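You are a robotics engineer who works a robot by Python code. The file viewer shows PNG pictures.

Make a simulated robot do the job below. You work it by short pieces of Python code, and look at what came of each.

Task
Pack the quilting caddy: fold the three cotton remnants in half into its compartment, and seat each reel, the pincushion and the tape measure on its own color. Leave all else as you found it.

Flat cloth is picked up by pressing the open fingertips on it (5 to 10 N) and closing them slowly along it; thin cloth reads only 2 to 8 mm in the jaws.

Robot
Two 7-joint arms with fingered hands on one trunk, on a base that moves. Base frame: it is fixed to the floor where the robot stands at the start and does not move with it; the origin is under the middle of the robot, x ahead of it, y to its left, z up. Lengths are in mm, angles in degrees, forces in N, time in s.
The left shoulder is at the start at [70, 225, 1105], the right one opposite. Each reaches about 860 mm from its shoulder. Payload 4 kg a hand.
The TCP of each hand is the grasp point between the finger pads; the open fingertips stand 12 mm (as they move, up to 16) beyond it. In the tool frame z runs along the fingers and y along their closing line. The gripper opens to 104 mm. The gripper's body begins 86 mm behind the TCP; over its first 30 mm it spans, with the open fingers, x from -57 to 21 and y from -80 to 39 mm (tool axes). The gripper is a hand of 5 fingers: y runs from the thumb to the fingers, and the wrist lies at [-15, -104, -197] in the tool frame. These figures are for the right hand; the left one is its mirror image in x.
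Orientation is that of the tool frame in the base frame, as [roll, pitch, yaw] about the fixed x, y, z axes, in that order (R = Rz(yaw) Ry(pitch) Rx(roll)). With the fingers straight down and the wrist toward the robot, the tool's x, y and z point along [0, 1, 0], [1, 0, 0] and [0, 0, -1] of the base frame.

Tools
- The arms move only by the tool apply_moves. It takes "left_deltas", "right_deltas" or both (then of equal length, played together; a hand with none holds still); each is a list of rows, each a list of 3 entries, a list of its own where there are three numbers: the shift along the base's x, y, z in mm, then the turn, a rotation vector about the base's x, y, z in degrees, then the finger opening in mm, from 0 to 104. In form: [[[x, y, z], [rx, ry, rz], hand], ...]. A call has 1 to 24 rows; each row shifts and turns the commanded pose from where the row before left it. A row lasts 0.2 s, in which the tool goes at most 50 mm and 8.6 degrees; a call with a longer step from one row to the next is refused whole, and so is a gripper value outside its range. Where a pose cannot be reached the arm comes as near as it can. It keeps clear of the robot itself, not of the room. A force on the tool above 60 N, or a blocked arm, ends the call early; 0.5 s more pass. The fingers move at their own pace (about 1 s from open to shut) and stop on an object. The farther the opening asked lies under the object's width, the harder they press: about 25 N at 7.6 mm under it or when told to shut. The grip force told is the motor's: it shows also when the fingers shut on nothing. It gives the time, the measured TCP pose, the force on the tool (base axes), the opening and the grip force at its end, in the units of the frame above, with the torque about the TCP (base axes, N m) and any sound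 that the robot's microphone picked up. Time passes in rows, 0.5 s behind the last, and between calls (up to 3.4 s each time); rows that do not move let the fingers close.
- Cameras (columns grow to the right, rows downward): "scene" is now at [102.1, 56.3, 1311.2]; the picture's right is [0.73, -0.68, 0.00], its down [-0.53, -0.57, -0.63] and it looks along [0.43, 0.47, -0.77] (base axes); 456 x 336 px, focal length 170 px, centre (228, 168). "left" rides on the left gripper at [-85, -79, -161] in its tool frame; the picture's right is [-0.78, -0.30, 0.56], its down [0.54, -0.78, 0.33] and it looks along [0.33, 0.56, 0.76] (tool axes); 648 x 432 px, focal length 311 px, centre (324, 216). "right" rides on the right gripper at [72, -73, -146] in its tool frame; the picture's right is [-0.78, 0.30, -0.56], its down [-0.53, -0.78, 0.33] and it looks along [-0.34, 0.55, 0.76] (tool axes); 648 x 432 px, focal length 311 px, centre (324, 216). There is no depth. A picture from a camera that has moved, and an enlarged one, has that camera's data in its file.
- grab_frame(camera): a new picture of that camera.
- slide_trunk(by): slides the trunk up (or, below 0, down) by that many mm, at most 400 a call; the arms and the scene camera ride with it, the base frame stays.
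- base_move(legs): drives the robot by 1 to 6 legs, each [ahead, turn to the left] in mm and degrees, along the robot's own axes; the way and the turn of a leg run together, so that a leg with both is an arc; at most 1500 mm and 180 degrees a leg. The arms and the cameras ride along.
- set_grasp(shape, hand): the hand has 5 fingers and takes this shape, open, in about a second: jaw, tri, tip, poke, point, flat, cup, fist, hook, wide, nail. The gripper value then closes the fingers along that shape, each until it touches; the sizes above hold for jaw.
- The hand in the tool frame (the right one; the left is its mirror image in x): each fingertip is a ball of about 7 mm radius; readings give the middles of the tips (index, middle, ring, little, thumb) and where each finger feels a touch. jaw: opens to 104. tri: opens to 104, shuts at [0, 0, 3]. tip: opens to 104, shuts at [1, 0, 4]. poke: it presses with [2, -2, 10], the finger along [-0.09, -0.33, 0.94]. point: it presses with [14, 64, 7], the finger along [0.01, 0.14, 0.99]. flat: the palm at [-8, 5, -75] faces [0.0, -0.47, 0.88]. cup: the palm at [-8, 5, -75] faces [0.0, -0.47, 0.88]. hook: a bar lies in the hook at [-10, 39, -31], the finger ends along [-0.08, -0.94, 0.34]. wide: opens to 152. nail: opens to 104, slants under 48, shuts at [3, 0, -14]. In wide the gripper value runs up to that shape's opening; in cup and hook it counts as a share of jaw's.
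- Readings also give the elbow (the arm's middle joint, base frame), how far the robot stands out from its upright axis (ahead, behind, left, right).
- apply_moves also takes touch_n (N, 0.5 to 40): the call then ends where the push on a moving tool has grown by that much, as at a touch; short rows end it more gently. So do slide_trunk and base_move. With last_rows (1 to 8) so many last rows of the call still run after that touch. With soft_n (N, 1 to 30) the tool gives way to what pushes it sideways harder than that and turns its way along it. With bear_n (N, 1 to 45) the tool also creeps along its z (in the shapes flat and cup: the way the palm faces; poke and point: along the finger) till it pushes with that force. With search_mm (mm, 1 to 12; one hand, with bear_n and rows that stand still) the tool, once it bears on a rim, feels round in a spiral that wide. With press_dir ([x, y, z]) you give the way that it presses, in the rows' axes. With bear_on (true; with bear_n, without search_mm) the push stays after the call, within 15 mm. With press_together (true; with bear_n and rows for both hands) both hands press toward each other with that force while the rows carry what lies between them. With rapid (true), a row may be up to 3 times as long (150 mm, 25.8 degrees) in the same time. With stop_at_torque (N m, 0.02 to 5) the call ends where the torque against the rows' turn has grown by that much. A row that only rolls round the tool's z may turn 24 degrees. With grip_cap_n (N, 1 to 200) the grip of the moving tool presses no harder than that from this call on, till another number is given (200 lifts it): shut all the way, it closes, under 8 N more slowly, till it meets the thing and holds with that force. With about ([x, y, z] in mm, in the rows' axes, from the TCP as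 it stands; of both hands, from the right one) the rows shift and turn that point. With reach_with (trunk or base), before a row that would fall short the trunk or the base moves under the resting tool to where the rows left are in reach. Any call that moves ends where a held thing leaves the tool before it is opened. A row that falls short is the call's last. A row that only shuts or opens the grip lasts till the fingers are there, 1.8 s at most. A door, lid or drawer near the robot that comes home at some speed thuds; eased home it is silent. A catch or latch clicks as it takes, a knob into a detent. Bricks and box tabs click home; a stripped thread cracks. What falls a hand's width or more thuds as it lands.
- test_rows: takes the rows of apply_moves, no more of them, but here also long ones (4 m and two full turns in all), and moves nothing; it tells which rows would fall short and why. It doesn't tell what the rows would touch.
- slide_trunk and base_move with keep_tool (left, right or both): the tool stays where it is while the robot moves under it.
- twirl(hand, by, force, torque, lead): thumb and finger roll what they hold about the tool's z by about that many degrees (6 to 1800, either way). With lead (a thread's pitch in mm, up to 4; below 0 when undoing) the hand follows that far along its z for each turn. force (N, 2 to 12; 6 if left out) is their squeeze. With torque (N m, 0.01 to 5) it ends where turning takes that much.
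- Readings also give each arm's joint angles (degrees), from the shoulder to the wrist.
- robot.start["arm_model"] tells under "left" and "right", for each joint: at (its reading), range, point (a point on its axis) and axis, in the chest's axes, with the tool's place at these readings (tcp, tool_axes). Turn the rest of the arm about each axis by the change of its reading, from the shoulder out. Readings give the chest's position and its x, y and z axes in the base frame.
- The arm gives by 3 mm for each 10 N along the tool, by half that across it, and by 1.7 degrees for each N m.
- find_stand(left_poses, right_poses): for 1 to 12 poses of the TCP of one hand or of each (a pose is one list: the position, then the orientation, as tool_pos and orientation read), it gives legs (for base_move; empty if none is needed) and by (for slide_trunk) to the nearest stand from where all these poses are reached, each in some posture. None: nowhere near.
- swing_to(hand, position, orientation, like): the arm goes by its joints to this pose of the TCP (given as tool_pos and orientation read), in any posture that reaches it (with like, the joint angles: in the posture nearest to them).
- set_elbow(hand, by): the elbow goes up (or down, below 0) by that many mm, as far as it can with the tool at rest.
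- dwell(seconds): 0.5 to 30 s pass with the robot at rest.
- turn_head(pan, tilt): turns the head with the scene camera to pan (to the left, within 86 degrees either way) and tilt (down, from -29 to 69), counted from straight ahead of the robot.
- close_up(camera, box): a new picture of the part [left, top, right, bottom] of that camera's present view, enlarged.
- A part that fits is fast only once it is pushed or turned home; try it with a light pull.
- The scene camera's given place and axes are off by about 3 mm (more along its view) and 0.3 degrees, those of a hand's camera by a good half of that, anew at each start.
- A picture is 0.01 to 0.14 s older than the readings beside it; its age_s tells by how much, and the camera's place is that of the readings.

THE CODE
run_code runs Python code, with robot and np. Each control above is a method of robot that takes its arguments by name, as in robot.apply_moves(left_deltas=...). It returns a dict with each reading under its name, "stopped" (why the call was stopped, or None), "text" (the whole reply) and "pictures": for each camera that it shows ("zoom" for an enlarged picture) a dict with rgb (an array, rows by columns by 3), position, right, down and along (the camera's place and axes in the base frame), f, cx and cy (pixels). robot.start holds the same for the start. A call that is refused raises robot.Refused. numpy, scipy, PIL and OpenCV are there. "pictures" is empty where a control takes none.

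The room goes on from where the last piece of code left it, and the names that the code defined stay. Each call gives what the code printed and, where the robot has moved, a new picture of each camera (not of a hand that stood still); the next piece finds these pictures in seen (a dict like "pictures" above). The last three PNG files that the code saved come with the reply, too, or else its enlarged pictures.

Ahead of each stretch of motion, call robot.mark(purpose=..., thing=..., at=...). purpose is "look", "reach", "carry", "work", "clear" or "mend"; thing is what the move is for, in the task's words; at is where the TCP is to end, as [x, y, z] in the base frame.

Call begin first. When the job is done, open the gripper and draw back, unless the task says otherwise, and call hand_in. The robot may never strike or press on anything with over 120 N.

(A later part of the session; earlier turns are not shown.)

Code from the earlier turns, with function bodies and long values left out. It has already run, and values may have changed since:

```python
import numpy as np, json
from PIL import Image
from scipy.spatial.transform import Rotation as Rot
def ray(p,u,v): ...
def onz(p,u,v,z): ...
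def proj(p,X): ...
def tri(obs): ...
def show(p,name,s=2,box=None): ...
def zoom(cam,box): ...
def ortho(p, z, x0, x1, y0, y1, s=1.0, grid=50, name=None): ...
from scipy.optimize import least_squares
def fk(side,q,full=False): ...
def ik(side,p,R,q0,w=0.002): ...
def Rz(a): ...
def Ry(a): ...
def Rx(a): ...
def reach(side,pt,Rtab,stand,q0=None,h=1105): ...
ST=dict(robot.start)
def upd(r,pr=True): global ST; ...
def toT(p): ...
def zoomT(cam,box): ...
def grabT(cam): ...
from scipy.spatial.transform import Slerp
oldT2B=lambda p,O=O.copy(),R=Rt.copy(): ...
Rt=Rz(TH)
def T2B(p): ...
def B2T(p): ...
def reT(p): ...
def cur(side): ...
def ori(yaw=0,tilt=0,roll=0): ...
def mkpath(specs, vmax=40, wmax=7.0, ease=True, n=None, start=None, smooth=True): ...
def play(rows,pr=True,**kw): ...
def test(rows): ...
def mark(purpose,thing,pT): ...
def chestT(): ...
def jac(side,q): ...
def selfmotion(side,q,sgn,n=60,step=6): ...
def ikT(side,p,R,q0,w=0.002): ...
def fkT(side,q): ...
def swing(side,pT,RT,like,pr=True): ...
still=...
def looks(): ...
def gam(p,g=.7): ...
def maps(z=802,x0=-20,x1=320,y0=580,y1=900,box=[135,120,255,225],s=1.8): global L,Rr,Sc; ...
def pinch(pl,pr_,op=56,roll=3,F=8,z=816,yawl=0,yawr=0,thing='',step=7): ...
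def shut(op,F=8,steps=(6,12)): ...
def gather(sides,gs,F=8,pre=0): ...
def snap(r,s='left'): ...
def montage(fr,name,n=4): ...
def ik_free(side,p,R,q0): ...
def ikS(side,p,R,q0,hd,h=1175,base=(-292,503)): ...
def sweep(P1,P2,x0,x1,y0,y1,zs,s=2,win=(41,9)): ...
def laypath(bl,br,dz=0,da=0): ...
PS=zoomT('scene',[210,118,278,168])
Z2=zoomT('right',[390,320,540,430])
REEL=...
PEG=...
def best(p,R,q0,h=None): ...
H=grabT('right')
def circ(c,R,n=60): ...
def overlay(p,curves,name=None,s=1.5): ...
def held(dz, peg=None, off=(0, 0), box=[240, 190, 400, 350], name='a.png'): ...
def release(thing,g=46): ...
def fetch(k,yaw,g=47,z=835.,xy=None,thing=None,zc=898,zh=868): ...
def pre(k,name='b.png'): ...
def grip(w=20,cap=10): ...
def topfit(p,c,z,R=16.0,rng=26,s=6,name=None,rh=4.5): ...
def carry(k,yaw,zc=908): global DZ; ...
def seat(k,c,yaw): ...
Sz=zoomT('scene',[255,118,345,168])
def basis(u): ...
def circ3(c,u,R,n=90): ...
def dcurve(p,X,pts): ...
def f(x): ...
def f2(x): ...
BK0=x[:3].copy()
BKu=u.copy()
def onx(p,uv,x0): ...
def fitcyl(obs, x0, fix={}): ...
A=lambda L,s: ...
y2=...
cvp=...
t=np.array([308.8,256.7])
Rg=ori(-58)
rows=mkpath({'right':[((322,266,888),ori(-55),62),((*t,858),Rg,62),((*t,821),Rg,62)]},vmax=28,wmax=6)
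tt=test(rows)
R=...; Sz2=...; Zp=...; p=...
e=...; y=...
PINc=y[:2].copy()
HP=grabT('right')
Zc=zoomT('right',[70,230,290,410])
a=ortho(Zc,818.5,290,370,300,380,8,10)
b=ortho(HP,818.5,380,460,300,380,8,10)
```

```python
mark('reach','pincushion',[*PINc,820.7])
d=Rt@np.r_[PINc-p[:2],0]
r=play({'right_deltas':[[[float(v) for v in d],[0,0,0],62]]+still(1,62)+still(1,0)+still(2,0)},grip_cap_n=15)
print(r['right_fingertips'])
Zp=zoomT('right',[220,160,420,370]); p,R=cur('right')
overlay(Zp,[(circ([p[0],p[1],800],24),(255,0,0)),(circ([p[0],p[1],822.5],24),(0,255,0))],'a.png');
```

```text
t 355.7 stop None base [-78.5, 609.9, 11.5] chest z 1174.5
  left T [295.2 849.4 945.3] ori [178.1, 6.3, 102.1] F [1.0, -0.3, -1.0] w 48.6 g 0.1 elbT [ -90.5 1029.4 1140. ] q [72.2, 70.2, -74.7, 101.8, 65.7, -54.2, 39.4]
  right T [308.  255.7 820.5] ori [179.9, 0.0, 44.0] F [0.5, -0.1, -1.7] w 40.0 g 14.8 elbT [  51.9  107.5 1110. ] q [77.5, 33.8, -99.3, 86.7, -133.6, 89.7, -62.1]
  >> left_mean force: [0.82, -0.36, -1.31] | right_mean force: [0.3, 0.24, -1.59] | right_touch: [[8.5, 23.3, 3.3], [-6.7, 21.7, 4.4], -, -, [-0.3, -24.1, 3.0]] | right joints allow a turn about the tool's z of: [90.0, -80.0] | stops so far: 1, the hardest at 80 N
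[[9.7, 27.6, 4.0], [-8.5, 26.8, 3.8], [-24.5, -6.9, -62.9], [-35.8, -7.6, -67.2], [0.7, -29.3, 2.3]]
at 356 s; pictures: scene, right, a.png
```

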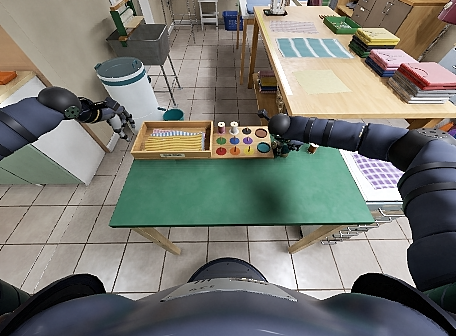

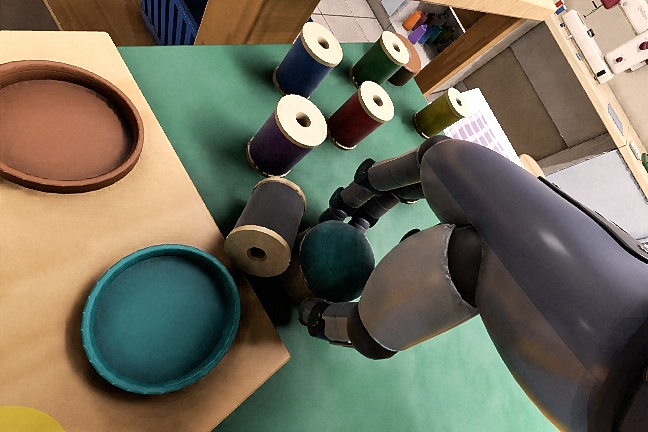

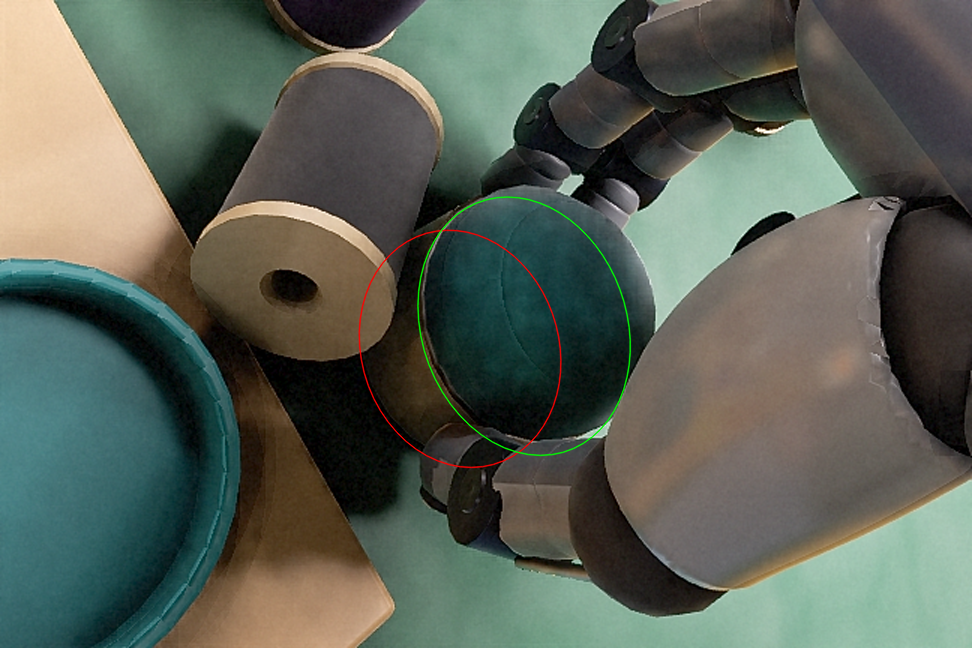

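```python
CUP={'teal':np.array([331.4,338.3]),'brown':np.array([421.5,338.3])}
p,R=cur('right'); DZ=p[2]-800; Rg=ori(3); t=CUP['teal']-(Rg@np.array([0,1.2,0]))[:2]
mark('carry','pincushion',[*t,831])
rows=mkpath({'right':[((p[0]-1,p[1]-1,862),None,None),((p[0]+3,p[1]+14,882),ori(-42),None),((t[0]-3,t[1]-10,880),ori(-6),None),((*t,862),Rg,None),((*t,823+DZ),Rg,None)]},vmax=22,wmax=6)
tt=test(rows); print(len(rows['right_deltas']),tt[:60])
if tt.startswith('every'):
    r=play(rows); print(r['right_fingertips'])
    Zp=zoomT('right',[220,180,400,360]); p,R=cur('right'); pc=p+R@np.array([0,1.2,0])
    cv=[(circ([*pc[:2],p[2]-DZ],24),(255,0,0)),(circ([*pc[:2],p[2]-DZ+22.5],24),(0,255,0)),(circ([*CUP['teal'],818.5],29),(255,255,0))]
    overlay(Zp,cv,'a.png'); Sz2=zoomT('scene',[246,128,292,162]); overlay(Sz2,cv,'b.png',2)
```

```text
15 every row is in reach
right fingertips at the last pose, as 
t 359.1 stop None base [-78.5, 609.9, 11.5] chest z 1174.6
  left T [295.3 849.5 945.2] ori [178.2, 6.3, 102.1] F [0.2, -0.8, 0.9] w 48.6 g 0.1 elbT [ -90.5 1029.4 1140. ] q [72.2, 70.2, -74.7, 101.8, 65.7, -54.3, 39.4]
  right T [330.2 338.3 843.7] ori [-179.8, 0.1, 105.0] F [-1.1, 0.8, 1.0] w 40.3 g 15.1 elbT [  41.9   85.1 1131. ] q [81.5, 38.3, -101.4, 92.4, -133.2, 55.1, -111.5]
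  >> right_touch: [[6.8, 23.2, 4.1], [-7.8, 22.3, 4.0], -, -, [-0.1, -24.5, 3.2]] | right joints allow a turn about the tool's z of: [130.0, -30.0] | stops so far: 1, the hardest at 80 N
[[9.7, 27.6, 4.0], [-8.5, 26.8, 3.8], [-25.7, -4.8, -65.3], [-36.3, -5.5, -70.3], [0.7, -29.3, 2.3]]
at 359 s; pictures: scene, right, a.png, b.png
```

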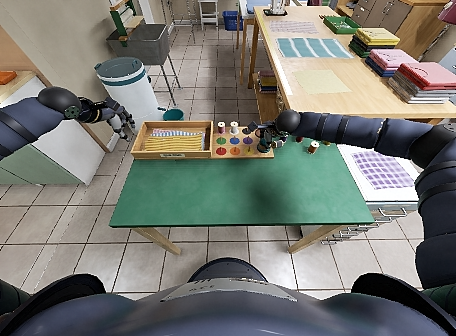

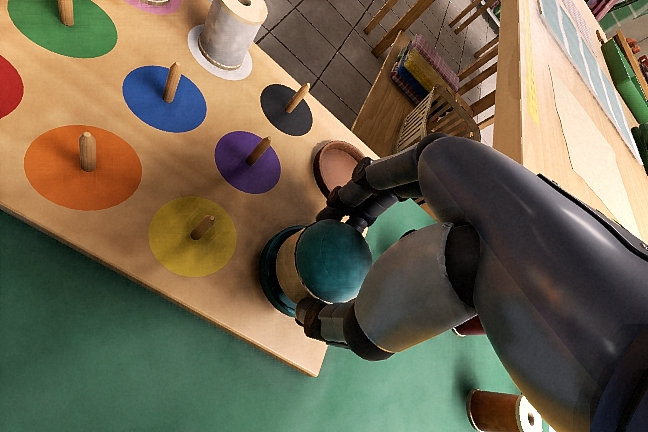

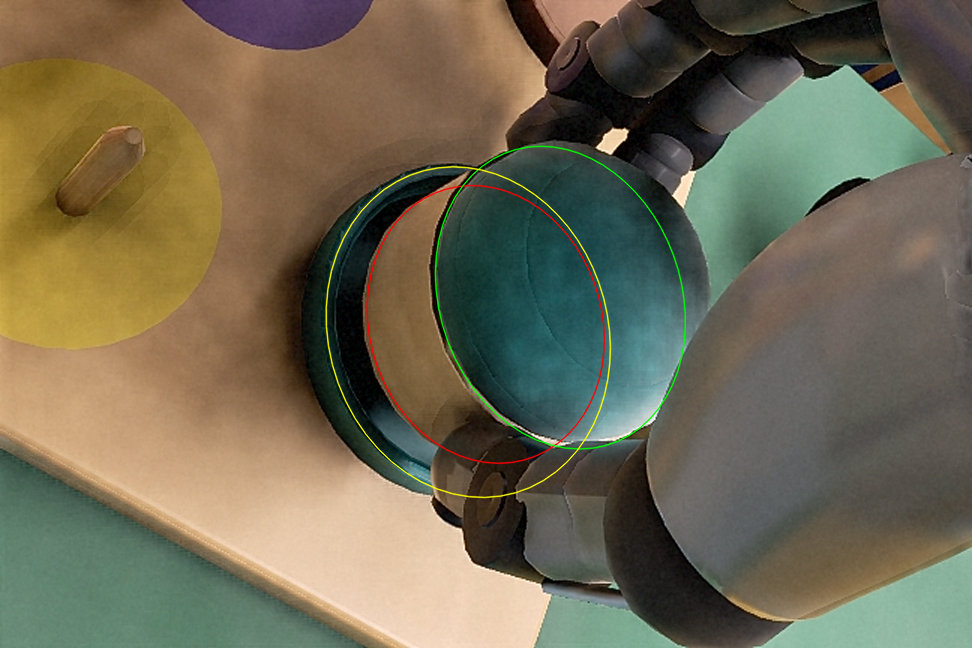

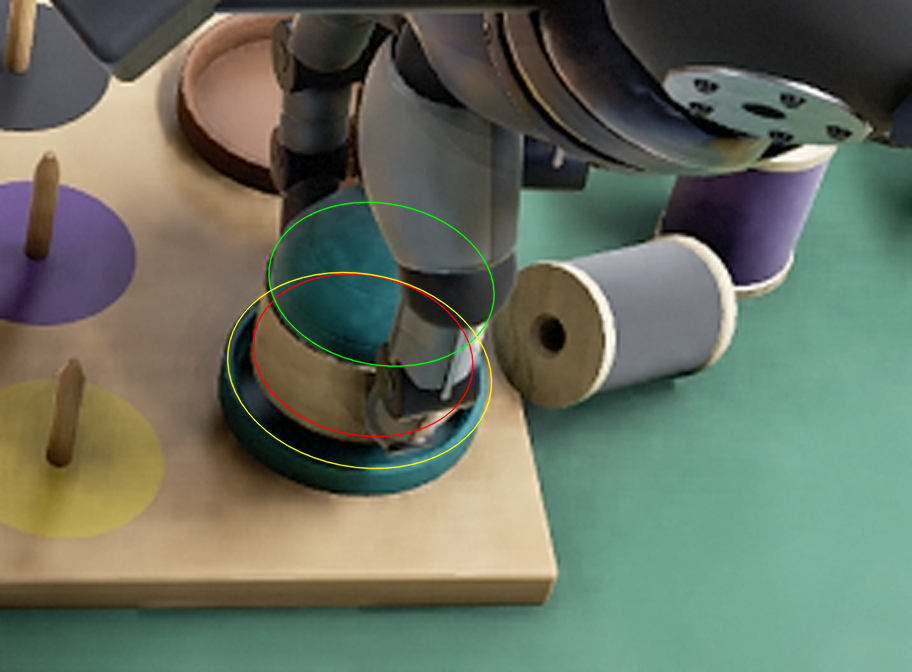

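```python
p,R=cur('right')
rows=mkpath({'right':[((p[0],p[1],809.3+DZ),None,None)]},vmax=4,ease=False)
r=play(rows,touch_n=6); p,R=cur('right'); print('foot',p[2]-DZ)
Zp=zoomT('right',[220,180,400,360]); pc=p+R@np.array([0,1.2,0])
cv=[(circ([*pc[:2],p[2]-DZ+22.5],24),(0,255,0))]
overlay(Zp,cv,'a.png'); Sz2=zoomT('scene',[246,128,292,162]); overlay(Sz2,cv,'b.png',2);
```

```text
t 360.3 stop None base [-78.5, 609.9, 11.5] chest z 1174.7
  left T [294.5 849.5 945.9] ori [178.1, 6.3, 102.1] F [-0.1, -0.5, 0.1] w 48.6 g 0.1 elbT [ -90.5 1029.4 1140. ] q [72.2, 70.2, -74.7, 101.7, 65.7, -54.2, 39.4]
  right T [330.3 337.9 832.5] ori [179.9, 0.1, 105.0] F [0.0, -0.1, 3.4] w 40.3 g 15.5 elbT [  42.3   87.  1124. ] q [80.2, 37.9, -101.6, 91.5, -134.7, 54.0, -110.8]
  >> right_touch: [[6.5, 23.0, 4.2], [-6.5, 22.0, 4.3], -, -, [0.7, -23.7, 2.2]] | right joints allow a turn about the tool's z of: [130.0, -30.0] | stops so far: 1, the hardest at 80 N
foot 812.0
at 360 s; pictures: scene, right, a.png, b.png
```

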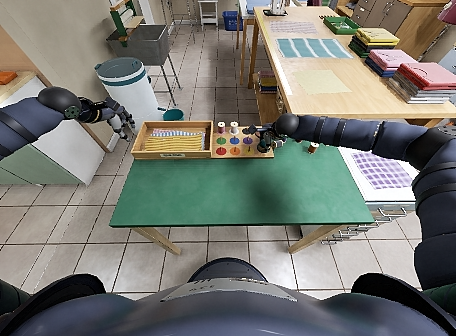

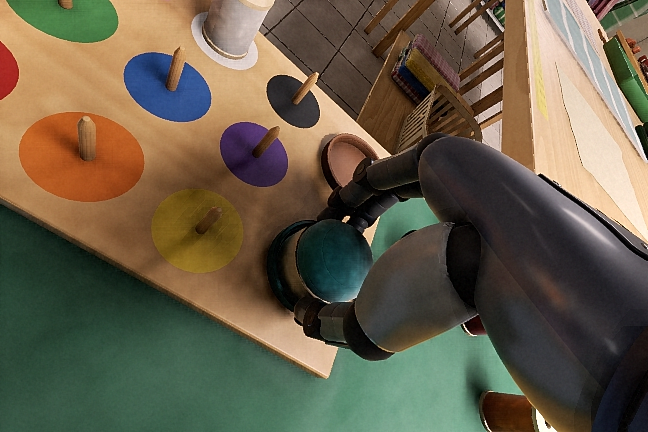

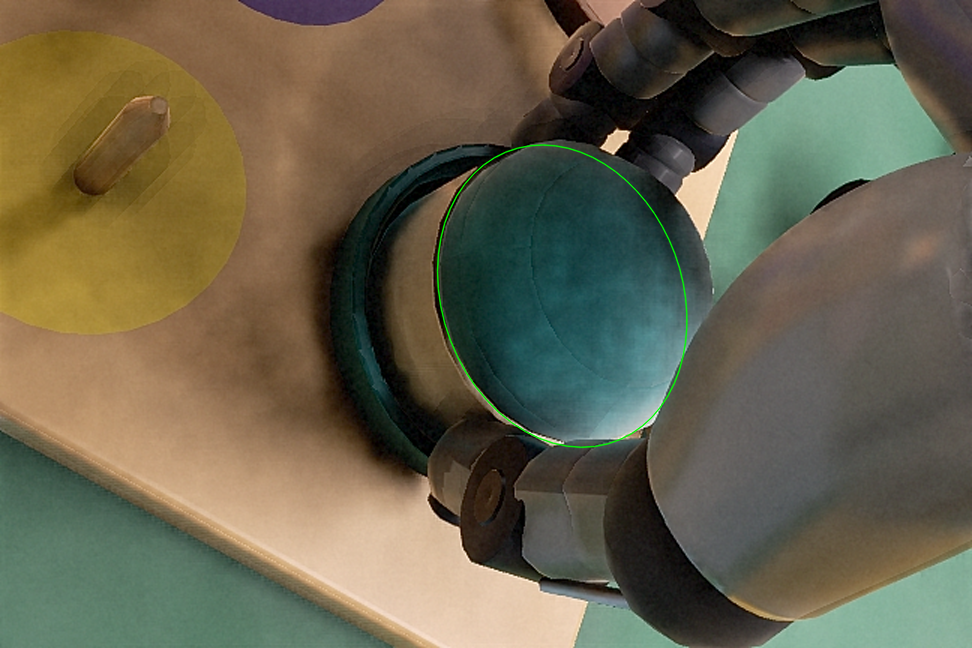

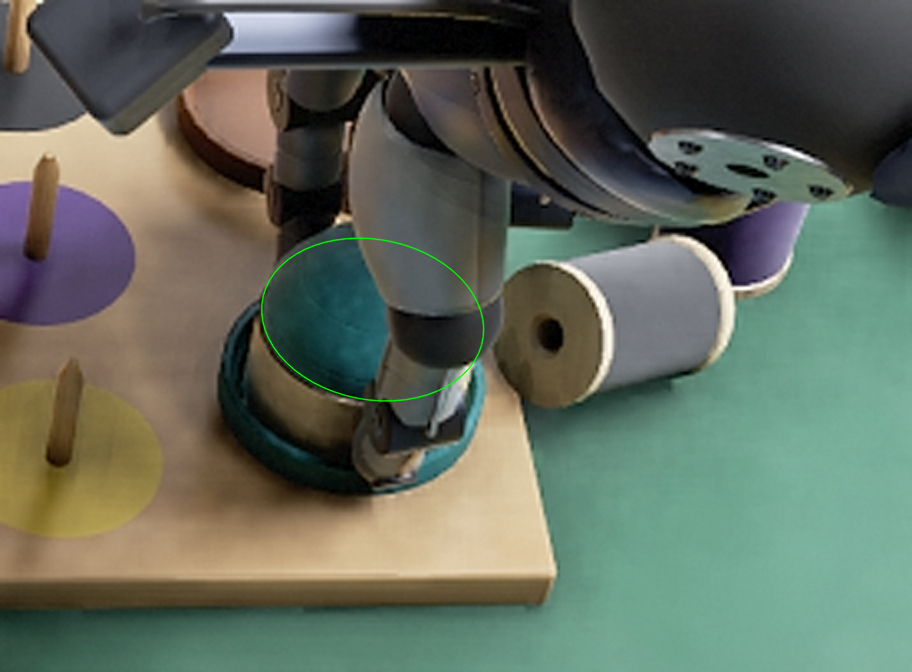

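```python
def handpts(w):
    h=w/2; ch={'idx':[(9,h+7,4,7),(9,h+18,-6,8),(10,h+23,-31,9),(11,26,-79,12)],
     'mid':[(-9,h+7,4,7),(-9,h+18,-6,8),(-8,h+23,-31,9),(-8,26,-79,12)],
     'ring':[(-25,-7,-55,7),(-25,3,-38,8),(-25,26,-37,9),(-26,24,-79,11)],
     'lit':[(-36,-8,-62,7),(-40,2,-46,8),(-45,22,-45,9),(-46,18,-85,11)],
     'thumb':[(0,-h-7,3,7.5),(0,-h-12,-12,10),(0,-h-15,-43,13),(0,-22,-81,21)],
     'palm':[(-45,20,-95,12),(-45,-60,-105,14),(-15,-104,-197,45),(8,-60,-105,14),(8,20,-95,12)],
     'cam':[(78,-79,-141,35),(78,-79,-142,35)]}
    out={}
    for k_,L in ch.items():
        L=np.array(L,float); out[k_]=np.vstack([np.linspace(L[i],L[i+1],8) for i in range(len(L)-1)])
    return out
def dcyl(P,c,R,z0,z1):
    dr=np.hypot(P[:,0]-c[0],P[:,1]-c[1])-R; dz=np.maximum(z0-P[:,2],P[:,2]-z1)
    return np.where((dr<0)&(dz<0),np.maximum(dr,dz),np.hypot(np.maximum(dr,0),np.maximum(dz,0)))
def dbox(P,l,h):
    d=np.maximum(np.array(l)-P,P-np.array(h)); return np.where((d<0).all(1),d.max(1),np.linalg.norm(np.maximum(d,0),axis=1))
STAND={'purple','blue','red','green','orange','yellow'}; SEATED={'pink','white'}
def clear(p,R,w,skip=()):
    res=[]
    for k_,L in handpts(w).items():
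        P=np.array(p)+L[:,:3]@R.T; rr=L[:,3]
        ob={'table':P[:,2]-800,'board':dbox(P,(283,303,790),(470,566,810)),'wall':dbox(P,(283,566,790),(470,572,845)),
            'tealcup':dcyl(P,CUP['teal'],29,800,819),'browncup':dcyl(P,CUP['brown'],29,800,819),
            'pin':np.minimum(dcyl(P,CUP['teal'],24,800,834),np.linalg.norm(P-np.r_[CUP['teal'],829],axis=1)-24)}
        for n in STAND: ob['r_'+n]=dcyl(P,REEL[n],16,800,844)
        for n in PEG: ob['p_'+n]=dcyl(P,PEG[n],16 if n in SEATED else 3.3,800,854 if n in SEATED else 842)
        for n,d in ob.items():
            if n not in skip: res.append((round(float((d-rr).min()),1),k_,n))
    return sorted(res)[:4]
B0=np.array([334.5,296.8,826.]); az,el=np.radians(-60),np.radians(-14.5)
Bu=np.array([np.cos(az)*np.cos(el),np.sin(az)*np.cos(el),np.sin(el)])
def pickpose(s,th,tau):
    y0=np.array([np.cos(az+np.pi/2),np.sin(az+np.pi/2),0]); n=np.cross(y0,Bu); n*=-np.sign(n[2])
    y=np.cos(np.radians(tau))*y0-np.sin(np.radians(tau))*n; n=np.cross(y,Bu); n*=-np.sign(n[2])
    z=np.cos(np.radians(th))*Bu+np.sin(np.radians(th))*n; R=np.c_[np.cross(y,z),y,z]
    return B0+s*Bu-3.7*z,R
qa=np.array(ST['right_joint angles'])
for s_ in (17,21):
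  for th in (42,48,54):
    for tau in (0,6):
        p_,R_=pickpose(s_,th,tau); q,e,m=best(p_,R_,qa)
        Rp=ori(-22,0,th); pp=np.r_[PEG['black'],810+44-s_]-3.7*Rp[:,2]
        print(s_,th,tau,p_,'e%.0f m%.0f'%(e,m),clear(p_,R_,42)[:3],'| place',clear(pp,Rp,40,('p_black',))[:2] if tau==0 else '')
```

```text
17 42 0 [341.7 284.3 824.8] e0 m11 [(-0.5, 'idx', 'board'), (5.3, 'idx', 'pin'), (9.5, 'idx', 'table')] | place [(13.8, 'mid', 'board'), (15.0, 'thumb', 'p_purple')]
17 42 6 [341.5 284.2 824.8] e0 m2 [(2.4, 'idx', 'board'), (7.2, 'idx', 'pin'), (11.6, 'idx', 'tealcup')] | place 
17 48 0 [341.9 284.  825. ] e0 m17 [(0.3, 'idx', 'board'), (9.4, 'idx', 'pin'), (10.1, 'idx', 'tealcup')] | place [(8.1, 'lit', 'browncup'), (11.8, 'palm', 'pin')]
17 48 6 [341.6 283.9 825. ] e0 m7 [(3.2, 'idx', 'board'), (11.1, 'idx', 'pin'), (11.7, 'idx', 'tealcup')] | place 
17 54 0 [342.1 283.7 825.2] e0 m24 [(1.2, 'idx', 'board'), (10.3, 'idx', 'tealcup'), (11.2, 'idx', 'table')] | place [(1.2, 'lit', 'browncup'), (1.6, 'palm', 'pin')]
17 54 6 [341.8 283.6 825.2] e0 m13 [(4.0, 'idx', 'board'), (11.6, 'idx', 'tealcup'), (12.1, 'thumb', 'table')] | place 
21 42 0 [343.6 281.  823.8] e0 m11 [(-0.5, 'idx', 'board'), (6.6, 'idx', 'pin'), (8.5, 'idx', 'table')] | place [(9.8, 'mid', 'board'), (11.1, 'lit', 'browncup')]
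21 42 6 [343.4 280.8 823.8] e0 m2 [(2.2, 'idx', 'board'), (8.5, 'idx', 'pin'), (11.0, 'thumb', 'table')] | place 
21 48 0 [343.8 280.7 824. ] e0 m17 [(0.0, 'idx', 'board'), (9.3, 'idx', 'table'), (11.1, 'idx', 'pin')] | place [(4.1, 'lit', 'browncup'), (8.0, 'palm', 'pin')]
21 48 6 [343.6 280.5 824. ] e0 m7 [(2.8, 'idx', 'board'), (11.0, 'thumb', 'table'), (12.2, 'idx', 'table')] | place 
21 54 0 [344.  280.4 824.2] e0 m24 [(0.6, 'idx', 'board'), (10.2, 'idx', 'table'), (13.9, 'idx', 'tealcup')] | place [(-2.8, 'lit', 'browncup'), (-1.9, 'palm', 'pin')]
21 54 6 [343.7 280.2 824.2] e0 m13 [(3.5, 'idx', 'board'), (11.1, 'thumb', 'table'), (13.0, 'idx', 'table')] | place
at 360 s; pictures: none, as the robot has not moved
```

```python
def sim(rows,w=None,skip=(),pr=True):
    p,R=cur('right'); worst=[]
    for d,wv,g in rows['right_deltas']:
        p=p+Rt.T@np.array(d); R=Rot.from_rotvec(np.radians(Rt.T@np.array(wv))).as_matrix()@R
        worst.append((np.round(p).tolist(),clear(p,R,max(g,w or 0),skip)[0]))
    if pr:
        for x_ in worst: print(x_)
    return min(x_[1][0] for x_ in worst)
pB,RB=pickpose(18,49,5); pB=pB-1.5*RB[:,1]
r=release('pincushion',60); print(r['right_gripper_width'],r.get('right_touch'))
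p,R=cur('right'); S=Slerp([0,1],Rot.from_matrix([R,RB]))
rows=mkpath({'right':[((p[0],p[1],868),None,60),((p[0]+5,p[1]-25,884),S(.45).as_matrix(),50),(pB+[0,0,42],RB,43),(pB,RB,43)]},vmax=20,wmax=5)
tt=test(rows); print(tt[:150]); m=sim(rows)
```

```text
>> left_mean force: [-0.1, -1.49, -1.02] | right_mean force: [0.15, 0.28, -0.81] | right joints allow a turn about the tool's z of: [120.0, -30.0] | stops so far: 1, the hardest at 80 N
59.0 None
every row is in reach
right fingertips at the last pose, as now bent (base frame): [[609.0, 556.0, 818.0], [620.0, 545.0, 826.0], [575.0, 522.0, 884.0
([330.0, 338.0, 844.0], (7.5, 'idx', 'pin'))
([330.0, 338.0, 864.0], (17.3, 'idx', 'pin'))
([331.0, 336.0, 873.0], (22.9, 'idx', 'pin'))
([332.0, 329.0, 879.0], (26.8, 'idx', 'pin'))
([334.0, 319.0, 883.0], (29.9, 'idx', 'pin'))
([336.0, 311.0, 884.0], (31.2, 'idx', 'pin'))
([338.0, 302.0, 882.0], (31.6, 'idx', 'pin'))
([339.0, 292.0, 878.0], (31.7, 'idx', 'pin'))
([340.0, 285.0, 873.0], (30.7, 'idx', 'pin'))
([341.0, 282.0, 866.0], (26.8, 'idx', 'pin'))
([341.0, 282.0, 850.0], (19.6, 'idx', 'pin'))
([341.0, 282.0, 833.0], (11.2, 'idx', 'board'))
([341.0, 282.0, 825.0], (2.6, 'idx', 'board'))
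at 362 s; pictures: scene, right
```

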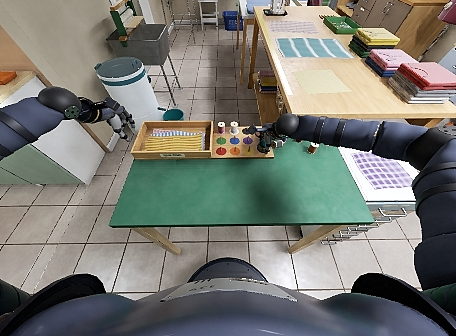

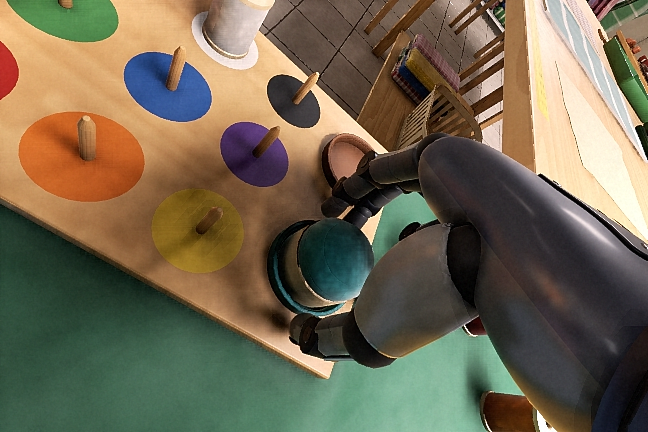

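```python
mark('mend','black reel',pB)
rows=mkpath({'right':[((p[0],p[1],866),None,60),((p[0]+5,p[1]-25,880),S(.45).as_matrix(),50),(pB+[0,0,32],RB,43)]},vmax=20,wmax=5)
print(sim(rows,pr=False))
r=play(rows); print(r['right_fingertips'])
def reelcv(B0,Bu): return [(circ3(B0,Bu,16),(255,0,0)),(circ3(B0+44*Bu,Bu,16),(0,255,0))]
Zk=zoomT('right',[200,180,400,360]); overlay(Zk,reelcv(B0,Bu),'a.png'); Sz2=zoomT('scene',[246,122,302,162]); overlay(Sz2,reelcv(B0,Bu),'b.png',2);
```

```text
7.4
t 364.8 stop None base [-78.5, 609.9, 11.5] chest z 1174.6
  left T [295.1 849.3 945.4] ori [178.1, 6.3, 102.1] F [-1.3, -0.7, -0.7] w 48.6 g 0.0 elbT [ -90.5 1029.4 1140. ] q [72.2, 70.2, -74.7, 101.8, 65.7, -54.3, 39.4]
  right T [340.2 282.3 854.8] ori [174.9, 26.4, 128.6] F [0.0, 1.3, 0.3] w 43.9 g 0.0 elbT [  25.7   62.  1147. ] q [85.3, 43.3, -109.6, 98.5, -150.7, 50.7, -131.0]
  >> right joints allow a turn about the tool's z of: [350.0, -30.0] | stops so far: 1, the hardest at 80 N
[[8.4, 29.7, 4.2], [-9.1, 28.8, 4.3], [-25.2, -7.0, -55.9], [-36.9, -8.2, -61.6], [-0.9, -30.3, 3.5]]
at 365 s; pictures: scene, right, a.png, b.png
```

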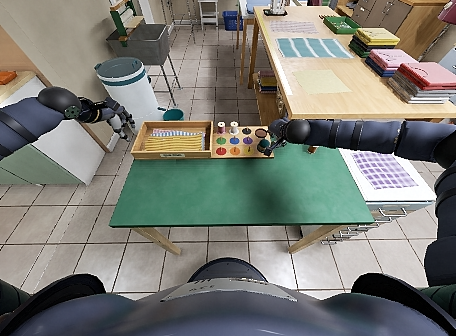

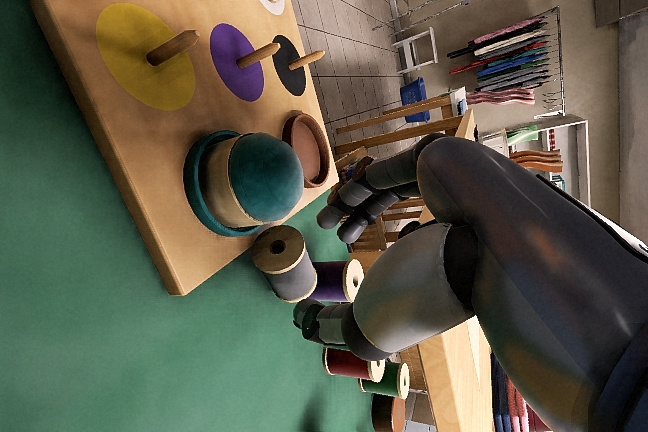

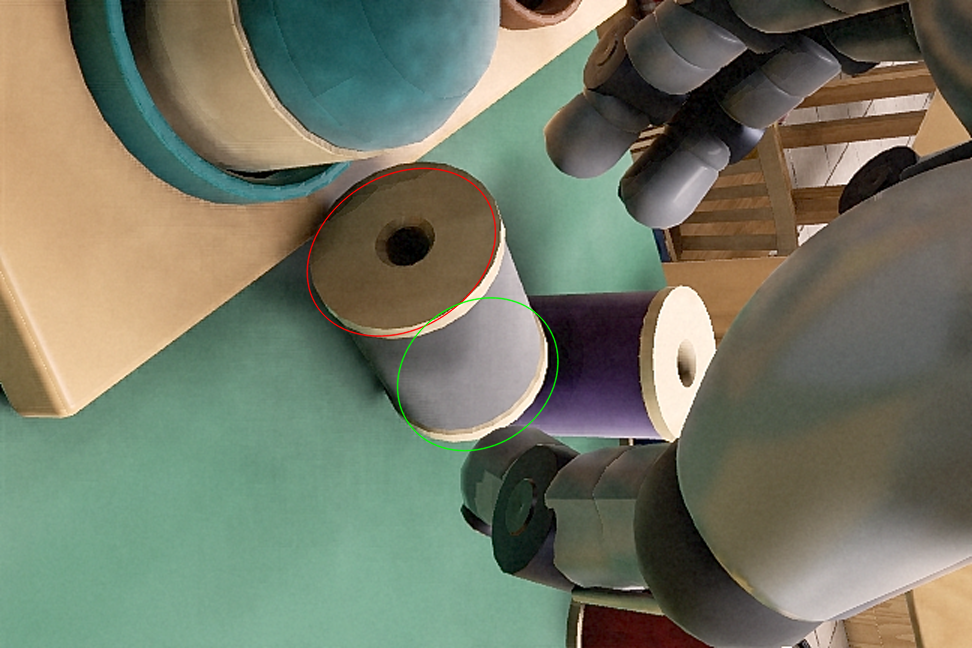

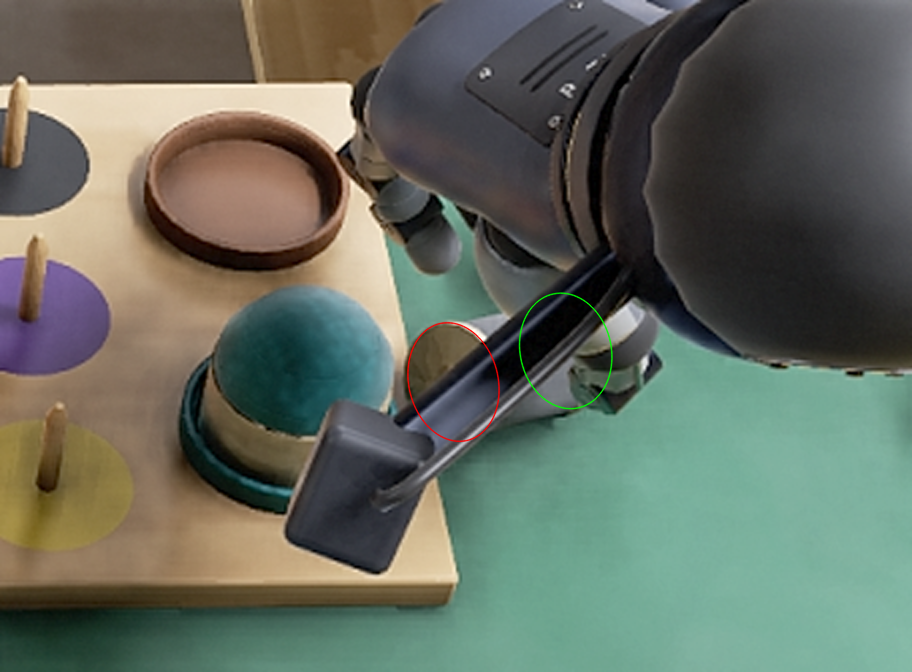

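```python
el=np.radians(-16); B0=np.array([335,297,826.]); Bu=np.array([np.cos(az)*np.cos(el),np.sin(az)*np.cos(el),np.sin(el)])
pB,RB2=pickpose(18,47.5,5); pB=pB-1.5*RB2[:,1]; print(pB)
rows=mkpath({'right':[(pB,RB,43)]},vmax=10)
r=play(rows,touch_n=7); print(r.get('right_touch'))
Zk=zoomT('right',[230,190,410,360]); overlay(Zk,reelcv(B0,Bu),'b.png')
if not r['stopped'] and not r.get('right_touch'):
    r=play({'right_deltas':still(1,0)+still(3,0)},grip_cap_n=15); print(r['right_fingertips'])
    Zk2=zoomT('right',[230,190,410,360]); overlay(Zk2,reelcv(B0,Bu),'a.png')
```

```text
[341.3 282.6 824.2]
t 366.6 stop None base [-78.5, 609.9, 11.5] chest z 1174.6
  left T [294.9 849.4 945.5] ori [178.1, 6.3, 102.1] F [-1.0, 0.4, -1.5] w 48.6 g 0.1 elbT [ -90.5 1029.4 1140. ] q [72.2, 70.2, -74.7, 101.7, 65.7, -54.2, 39.4]
  right T [341.5 282.6 826.3] ori [174.5, 26.4, 128.5] F [0.0, -1.7, 3.1] w 43.9 g 0.0 elbT [  27.9   67.6 1130. ] q [81.6, 42.0, -109.6, 95.6, -154.8, 49.0, -128.5]
  >> right_touch: [[11.8, 28.6, 12.8], -, -, -, -] | right joints allow a turn about the tool's z of: [350.0, -30.0] | stops so far: 1, the hardest at 80 N
[[11.8, 28.6, 12.8], None, None, None, None]
at 367 s; pictures: scene, right, b.png
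```

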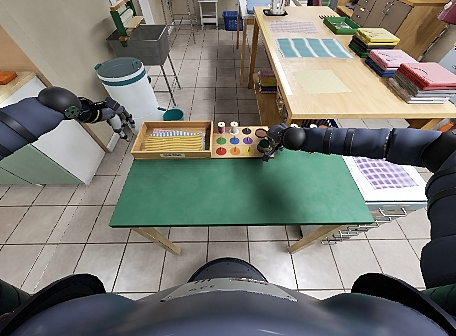

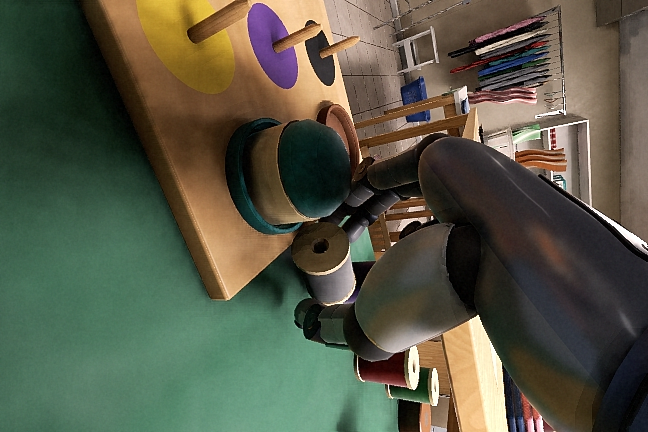

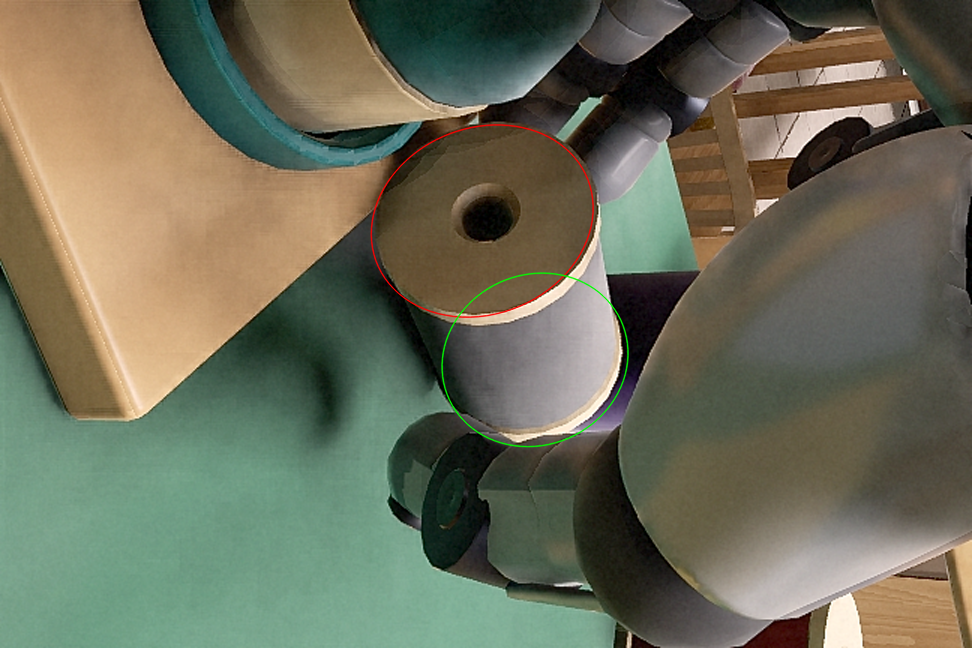

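```python
d=Rt@(-2.0*RB[:,1]+3.5*np.array([np.cos(az),np.sin(az),0])+np.array([0,0,1.2]))
mark('mend','black reel',pB+Rt.T@d)
r=play({'right_deltas':[[[float(v) for v in d],[0,0,0],43]]+still(1,43)}); print(r.get('right_touch'))
if not r.get('right_touch'):
    r=play({'right_deltas':still(1,0)+still(3,0)},grip_cap_n=15); print(r['right_fingertips'])
Zk2=zoomT('right',[230,190,410,360]); overlay(Zk2,reelcv(B0,Bu),'a.png');
```

```text
t 367.4 stop None base [-78.5, 609.9, 11.5] chest z 1174.5
  left T [295.1 849.4 945.3] ori [178.2, 6.3, 102.1] F [-0.5, 0.7, -1.7] w 48.6 g 0.0 elbT [ -90.5 1029.4 1140. ] q [72.2, 70.2, -74.7, 101.8, 65.7, -54.3, 39.4]
  right T [341.2 278.5 825.1] ori [174.5, 26.4, 128.5] F [0.1, -0.8, -1.3] w 43.9 g 0.1 elbT [  26.4   64.9 1130. ] q [81.5, 42.6, -109.7, 95.8, -155.1, 48.6, -128.5]
  >> right joints allow a turn about the tool's z of: [350.0, -30.0] | stops so far: 1, the hardest at 80 N
None
t 369.2 stop None base [-78.5, 609.9, 11.5] chest z 1174.5
  left T [295.1 849.3 945.3] ori [178.1, 6.3, 102.1] F [-0.4, -0.6, -1.7] w 48.6 g 0.0 elbT [ -90.5 1029.4 1140. ] q [72.2, 70.2, -74.7, 101.8, 65.7, -54.3, 39.4]
  right T [341.  278.4 825. ] ori [174.5, 26.4, 128.5] F [0.5, -1.2, -1.6] w 24.1 g 15.1 elbT [  26.4   64.9 1130. ] q [81.5, 42.6, -109.7, 95.8, -155.1, 48.7, -128.6]
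  >> left_mean force: [-0.51, -0.24, -1.86] | right_mean force: [-0.02, -1.15, -1.23] | right_touch: [[6.8, 14.3, 2.1], [-9.0, 14.3, 3.9], -, -, [0.3, -15.5, 1.2]] | right joints allow a turn about the tool's z of: [350.0, -30.0] | stops so far: 1, the hardest at 80 N
[[9.2, 18.2, 4.4], [-9.6, 18.1, 3.6], [-25.1, -6.2, -62.7], [-35.7, -6.9, -68.1], [-0.2, -20.2, 2.7]]
at 369 s; pictures: scene, right, a.png
```

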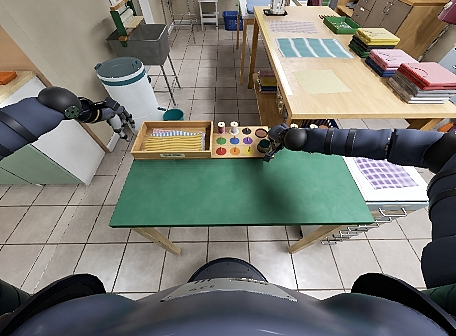

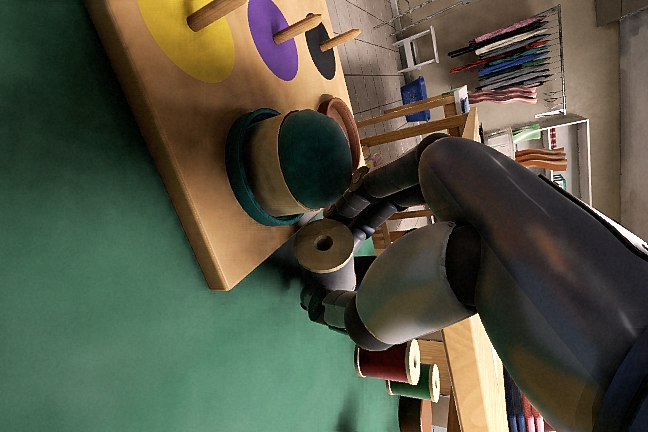

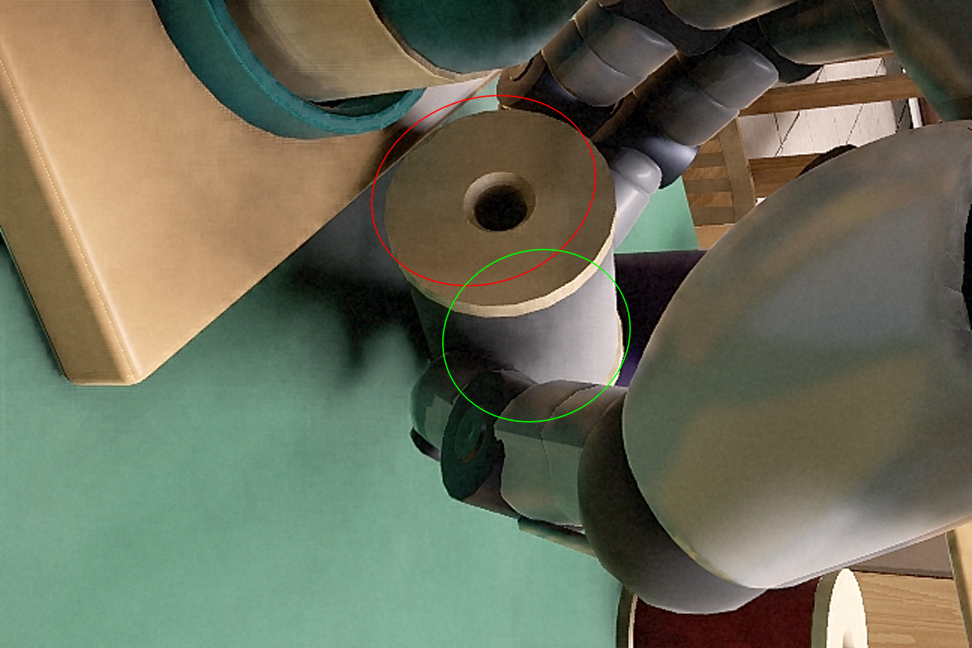

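```python
def edgefit(views,c0,u0,it=4,name=None):
    # fit head centre and axis to image edges: head rim, hole rim, flange underside
    pass
headP=A([(384,215),(395,170),(440,127),(500,110),(560,122),(600,158),(616,205),(600,250),(560,287),(500,305),(440,296),(398,260)],1.5)
holeP=A([(463,205),(475,181),(500,172),(526,180),(536,200),(525,223),(498,232),(473,224)],1.5)
footP=A([(617,310),(623,345),(617,380)],1.5)
def uvec(x): return np.array([np.cos(x[3])*np.cos(x[4]),np.sin(x[3])*np.cos(x[4]),np.sin(x[4])])
def f3(x):
    u=uvec(x); return np.r_[dcurve(Zk2,circ3(x[:3],u,16,900),headP),dcurve(Zk2,circ3(x[:3]+44*u,u,16,900),footP)]
s=least_squares(f3,np.r_[B0+[-2,-2,3],az,el-.15],diff_step=1e-3,x_scale=[1,1,1,.02,.02]); x=s.x; u=uvec(x)
p,R=cur('right'); print(x[:3],np.degrees(x[3:]),np.abs(s.fun).max())
hT=R.T@(x[:3]-p); uT=R.T@u; print('tool head',hT,'axis',np.round(uT,3).tolist(),'theta',np.degrees(np.arccos(uT[2])))
for s_ in (15,20,25): print(s_,hT+s_*uT)
overlay(Zk2,reelcv(x[:3],u),'a.png');
Sz2=zoomT('scene',[256,128,302,162]); overlay(Sz2,reelcv(x[:3],u),'b.png',2);
```

```text
[332.8 295.2 828.9] [-60.2 -20.6] 1.73000753431918
tool head [ 15.    1.2 -11.7] axis [-0.68, -0.013, 0.733] theta 42.83690771965759
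15 [ 4.8  1.  -0.7]
20 [1.4 0.9 2.9]
25 [-2.   0.9  6.6]
at 369 s; pictures: a.png, b.png
```

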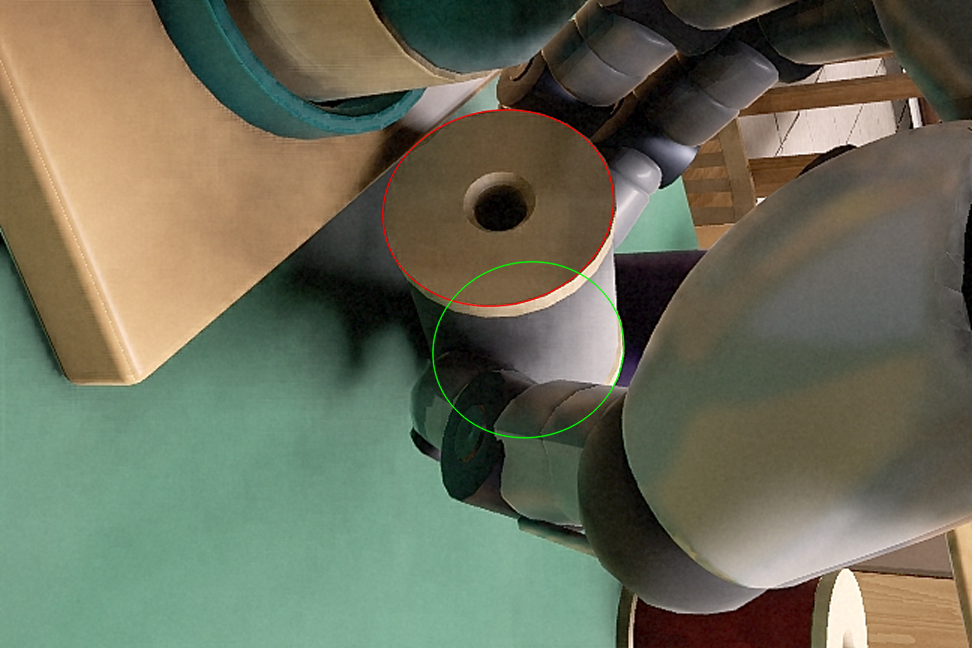

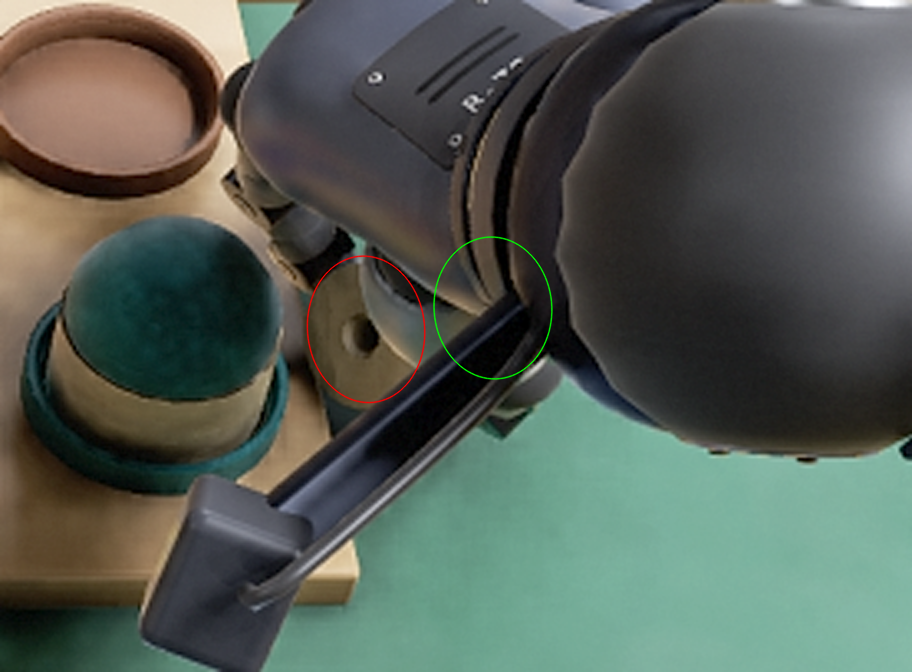

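```python
th=42.8; Rg=ori(-22,0,th); fT=hT+44*uT; pg=np.array(PEG['black'],float)
pH=np.r_[pg,850]-Rg@fT; print(pH, Rg@uT)
p,R=cur('right'); S=Slerp([0,1],Rot.from_matrix([R,Rg]))
rows=mkpath({'right':[(p+[0,-2,38],None,None),((365,300,895),S(.35).as_matrix(),None),((pH[0]-10,pH[1]-18,895),S(.9).as_matrix(),None),(pH,Rg,None)]},vmax=20,wmax=5)
tt=test(rows); print(len(rows['right_deltas']),tt[:150]); m=sim(rows,26,skip=('p_black',),pr=False); print(m)
if tt.startswith('every') and m>2:
    mark('mend','black reel',pH-[0,0,40])
    r=play(rows); print(r['right_fingertips'])
    p,R=cur('right'); cv=reelcv(p+R@hT,R@uT)+[(np.array([[*pg,810],[*pg,842]]),(0,255,255))]
    Zk3=zoomT('right',[230,190,410,360]); overlay(Zk3,cv,'a.png')
    Sz2=zoomT('scene',[230,110,275,146]); overlay(Sz2,cv,'b.png',2)
```

```text
[435.8 403.4 875.2] [-0.  0. -1.]
20 every row is in reach
right fingertips at the last pose, as now bent (base frame): [[673.0, 673.0, 879.0], [671.0, 659.0, 866.0], [636.0, 608.0, 905.0
16.1
t 373.7 stop None base [-78.5, 609.9, 11.5] chest z 1175.5
  left T [295.1 849.3 945.3] ori [178.1, 6.3, 102.1] F [1.1, 0.0, -1.6] w 48.6 g 0.0 elbT [ -90.5 1029.4 1141. ] q [72.1, 70.2, -74.8, 101.7, 65.6, -54.1, 39.4]
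  right T [436.2 403.9 874.7] ori [179.6, -42.7, 80.4] F [1.0, -1.5, -1.8] w 24.1 g 15.0 elbT [  45.2  119.1 1067. ] q [67.6, 31.4, -82.8, 73.9, -141.7, 33.1, -79.8]
  >> right_touch: [[7.0, 13.7, 2.1], [-9.4, 13.9, 4.1], -, -, [-1.1, -15.5, 2.3]] | right joints allow a turn about the tool's z of: [90.0, -90.0] | stops so far: 1, the hardest at 80 N
[[9.2, 18.2, 4.4], [-10.6, 19.2, 3.8], [-24.9, -4.2, -66.0], [-37.4, -5.8, -71.5], [-1.3, -20.3, 2.6]]
at 374 s; pictures: scene, right, a.png, b.png
```

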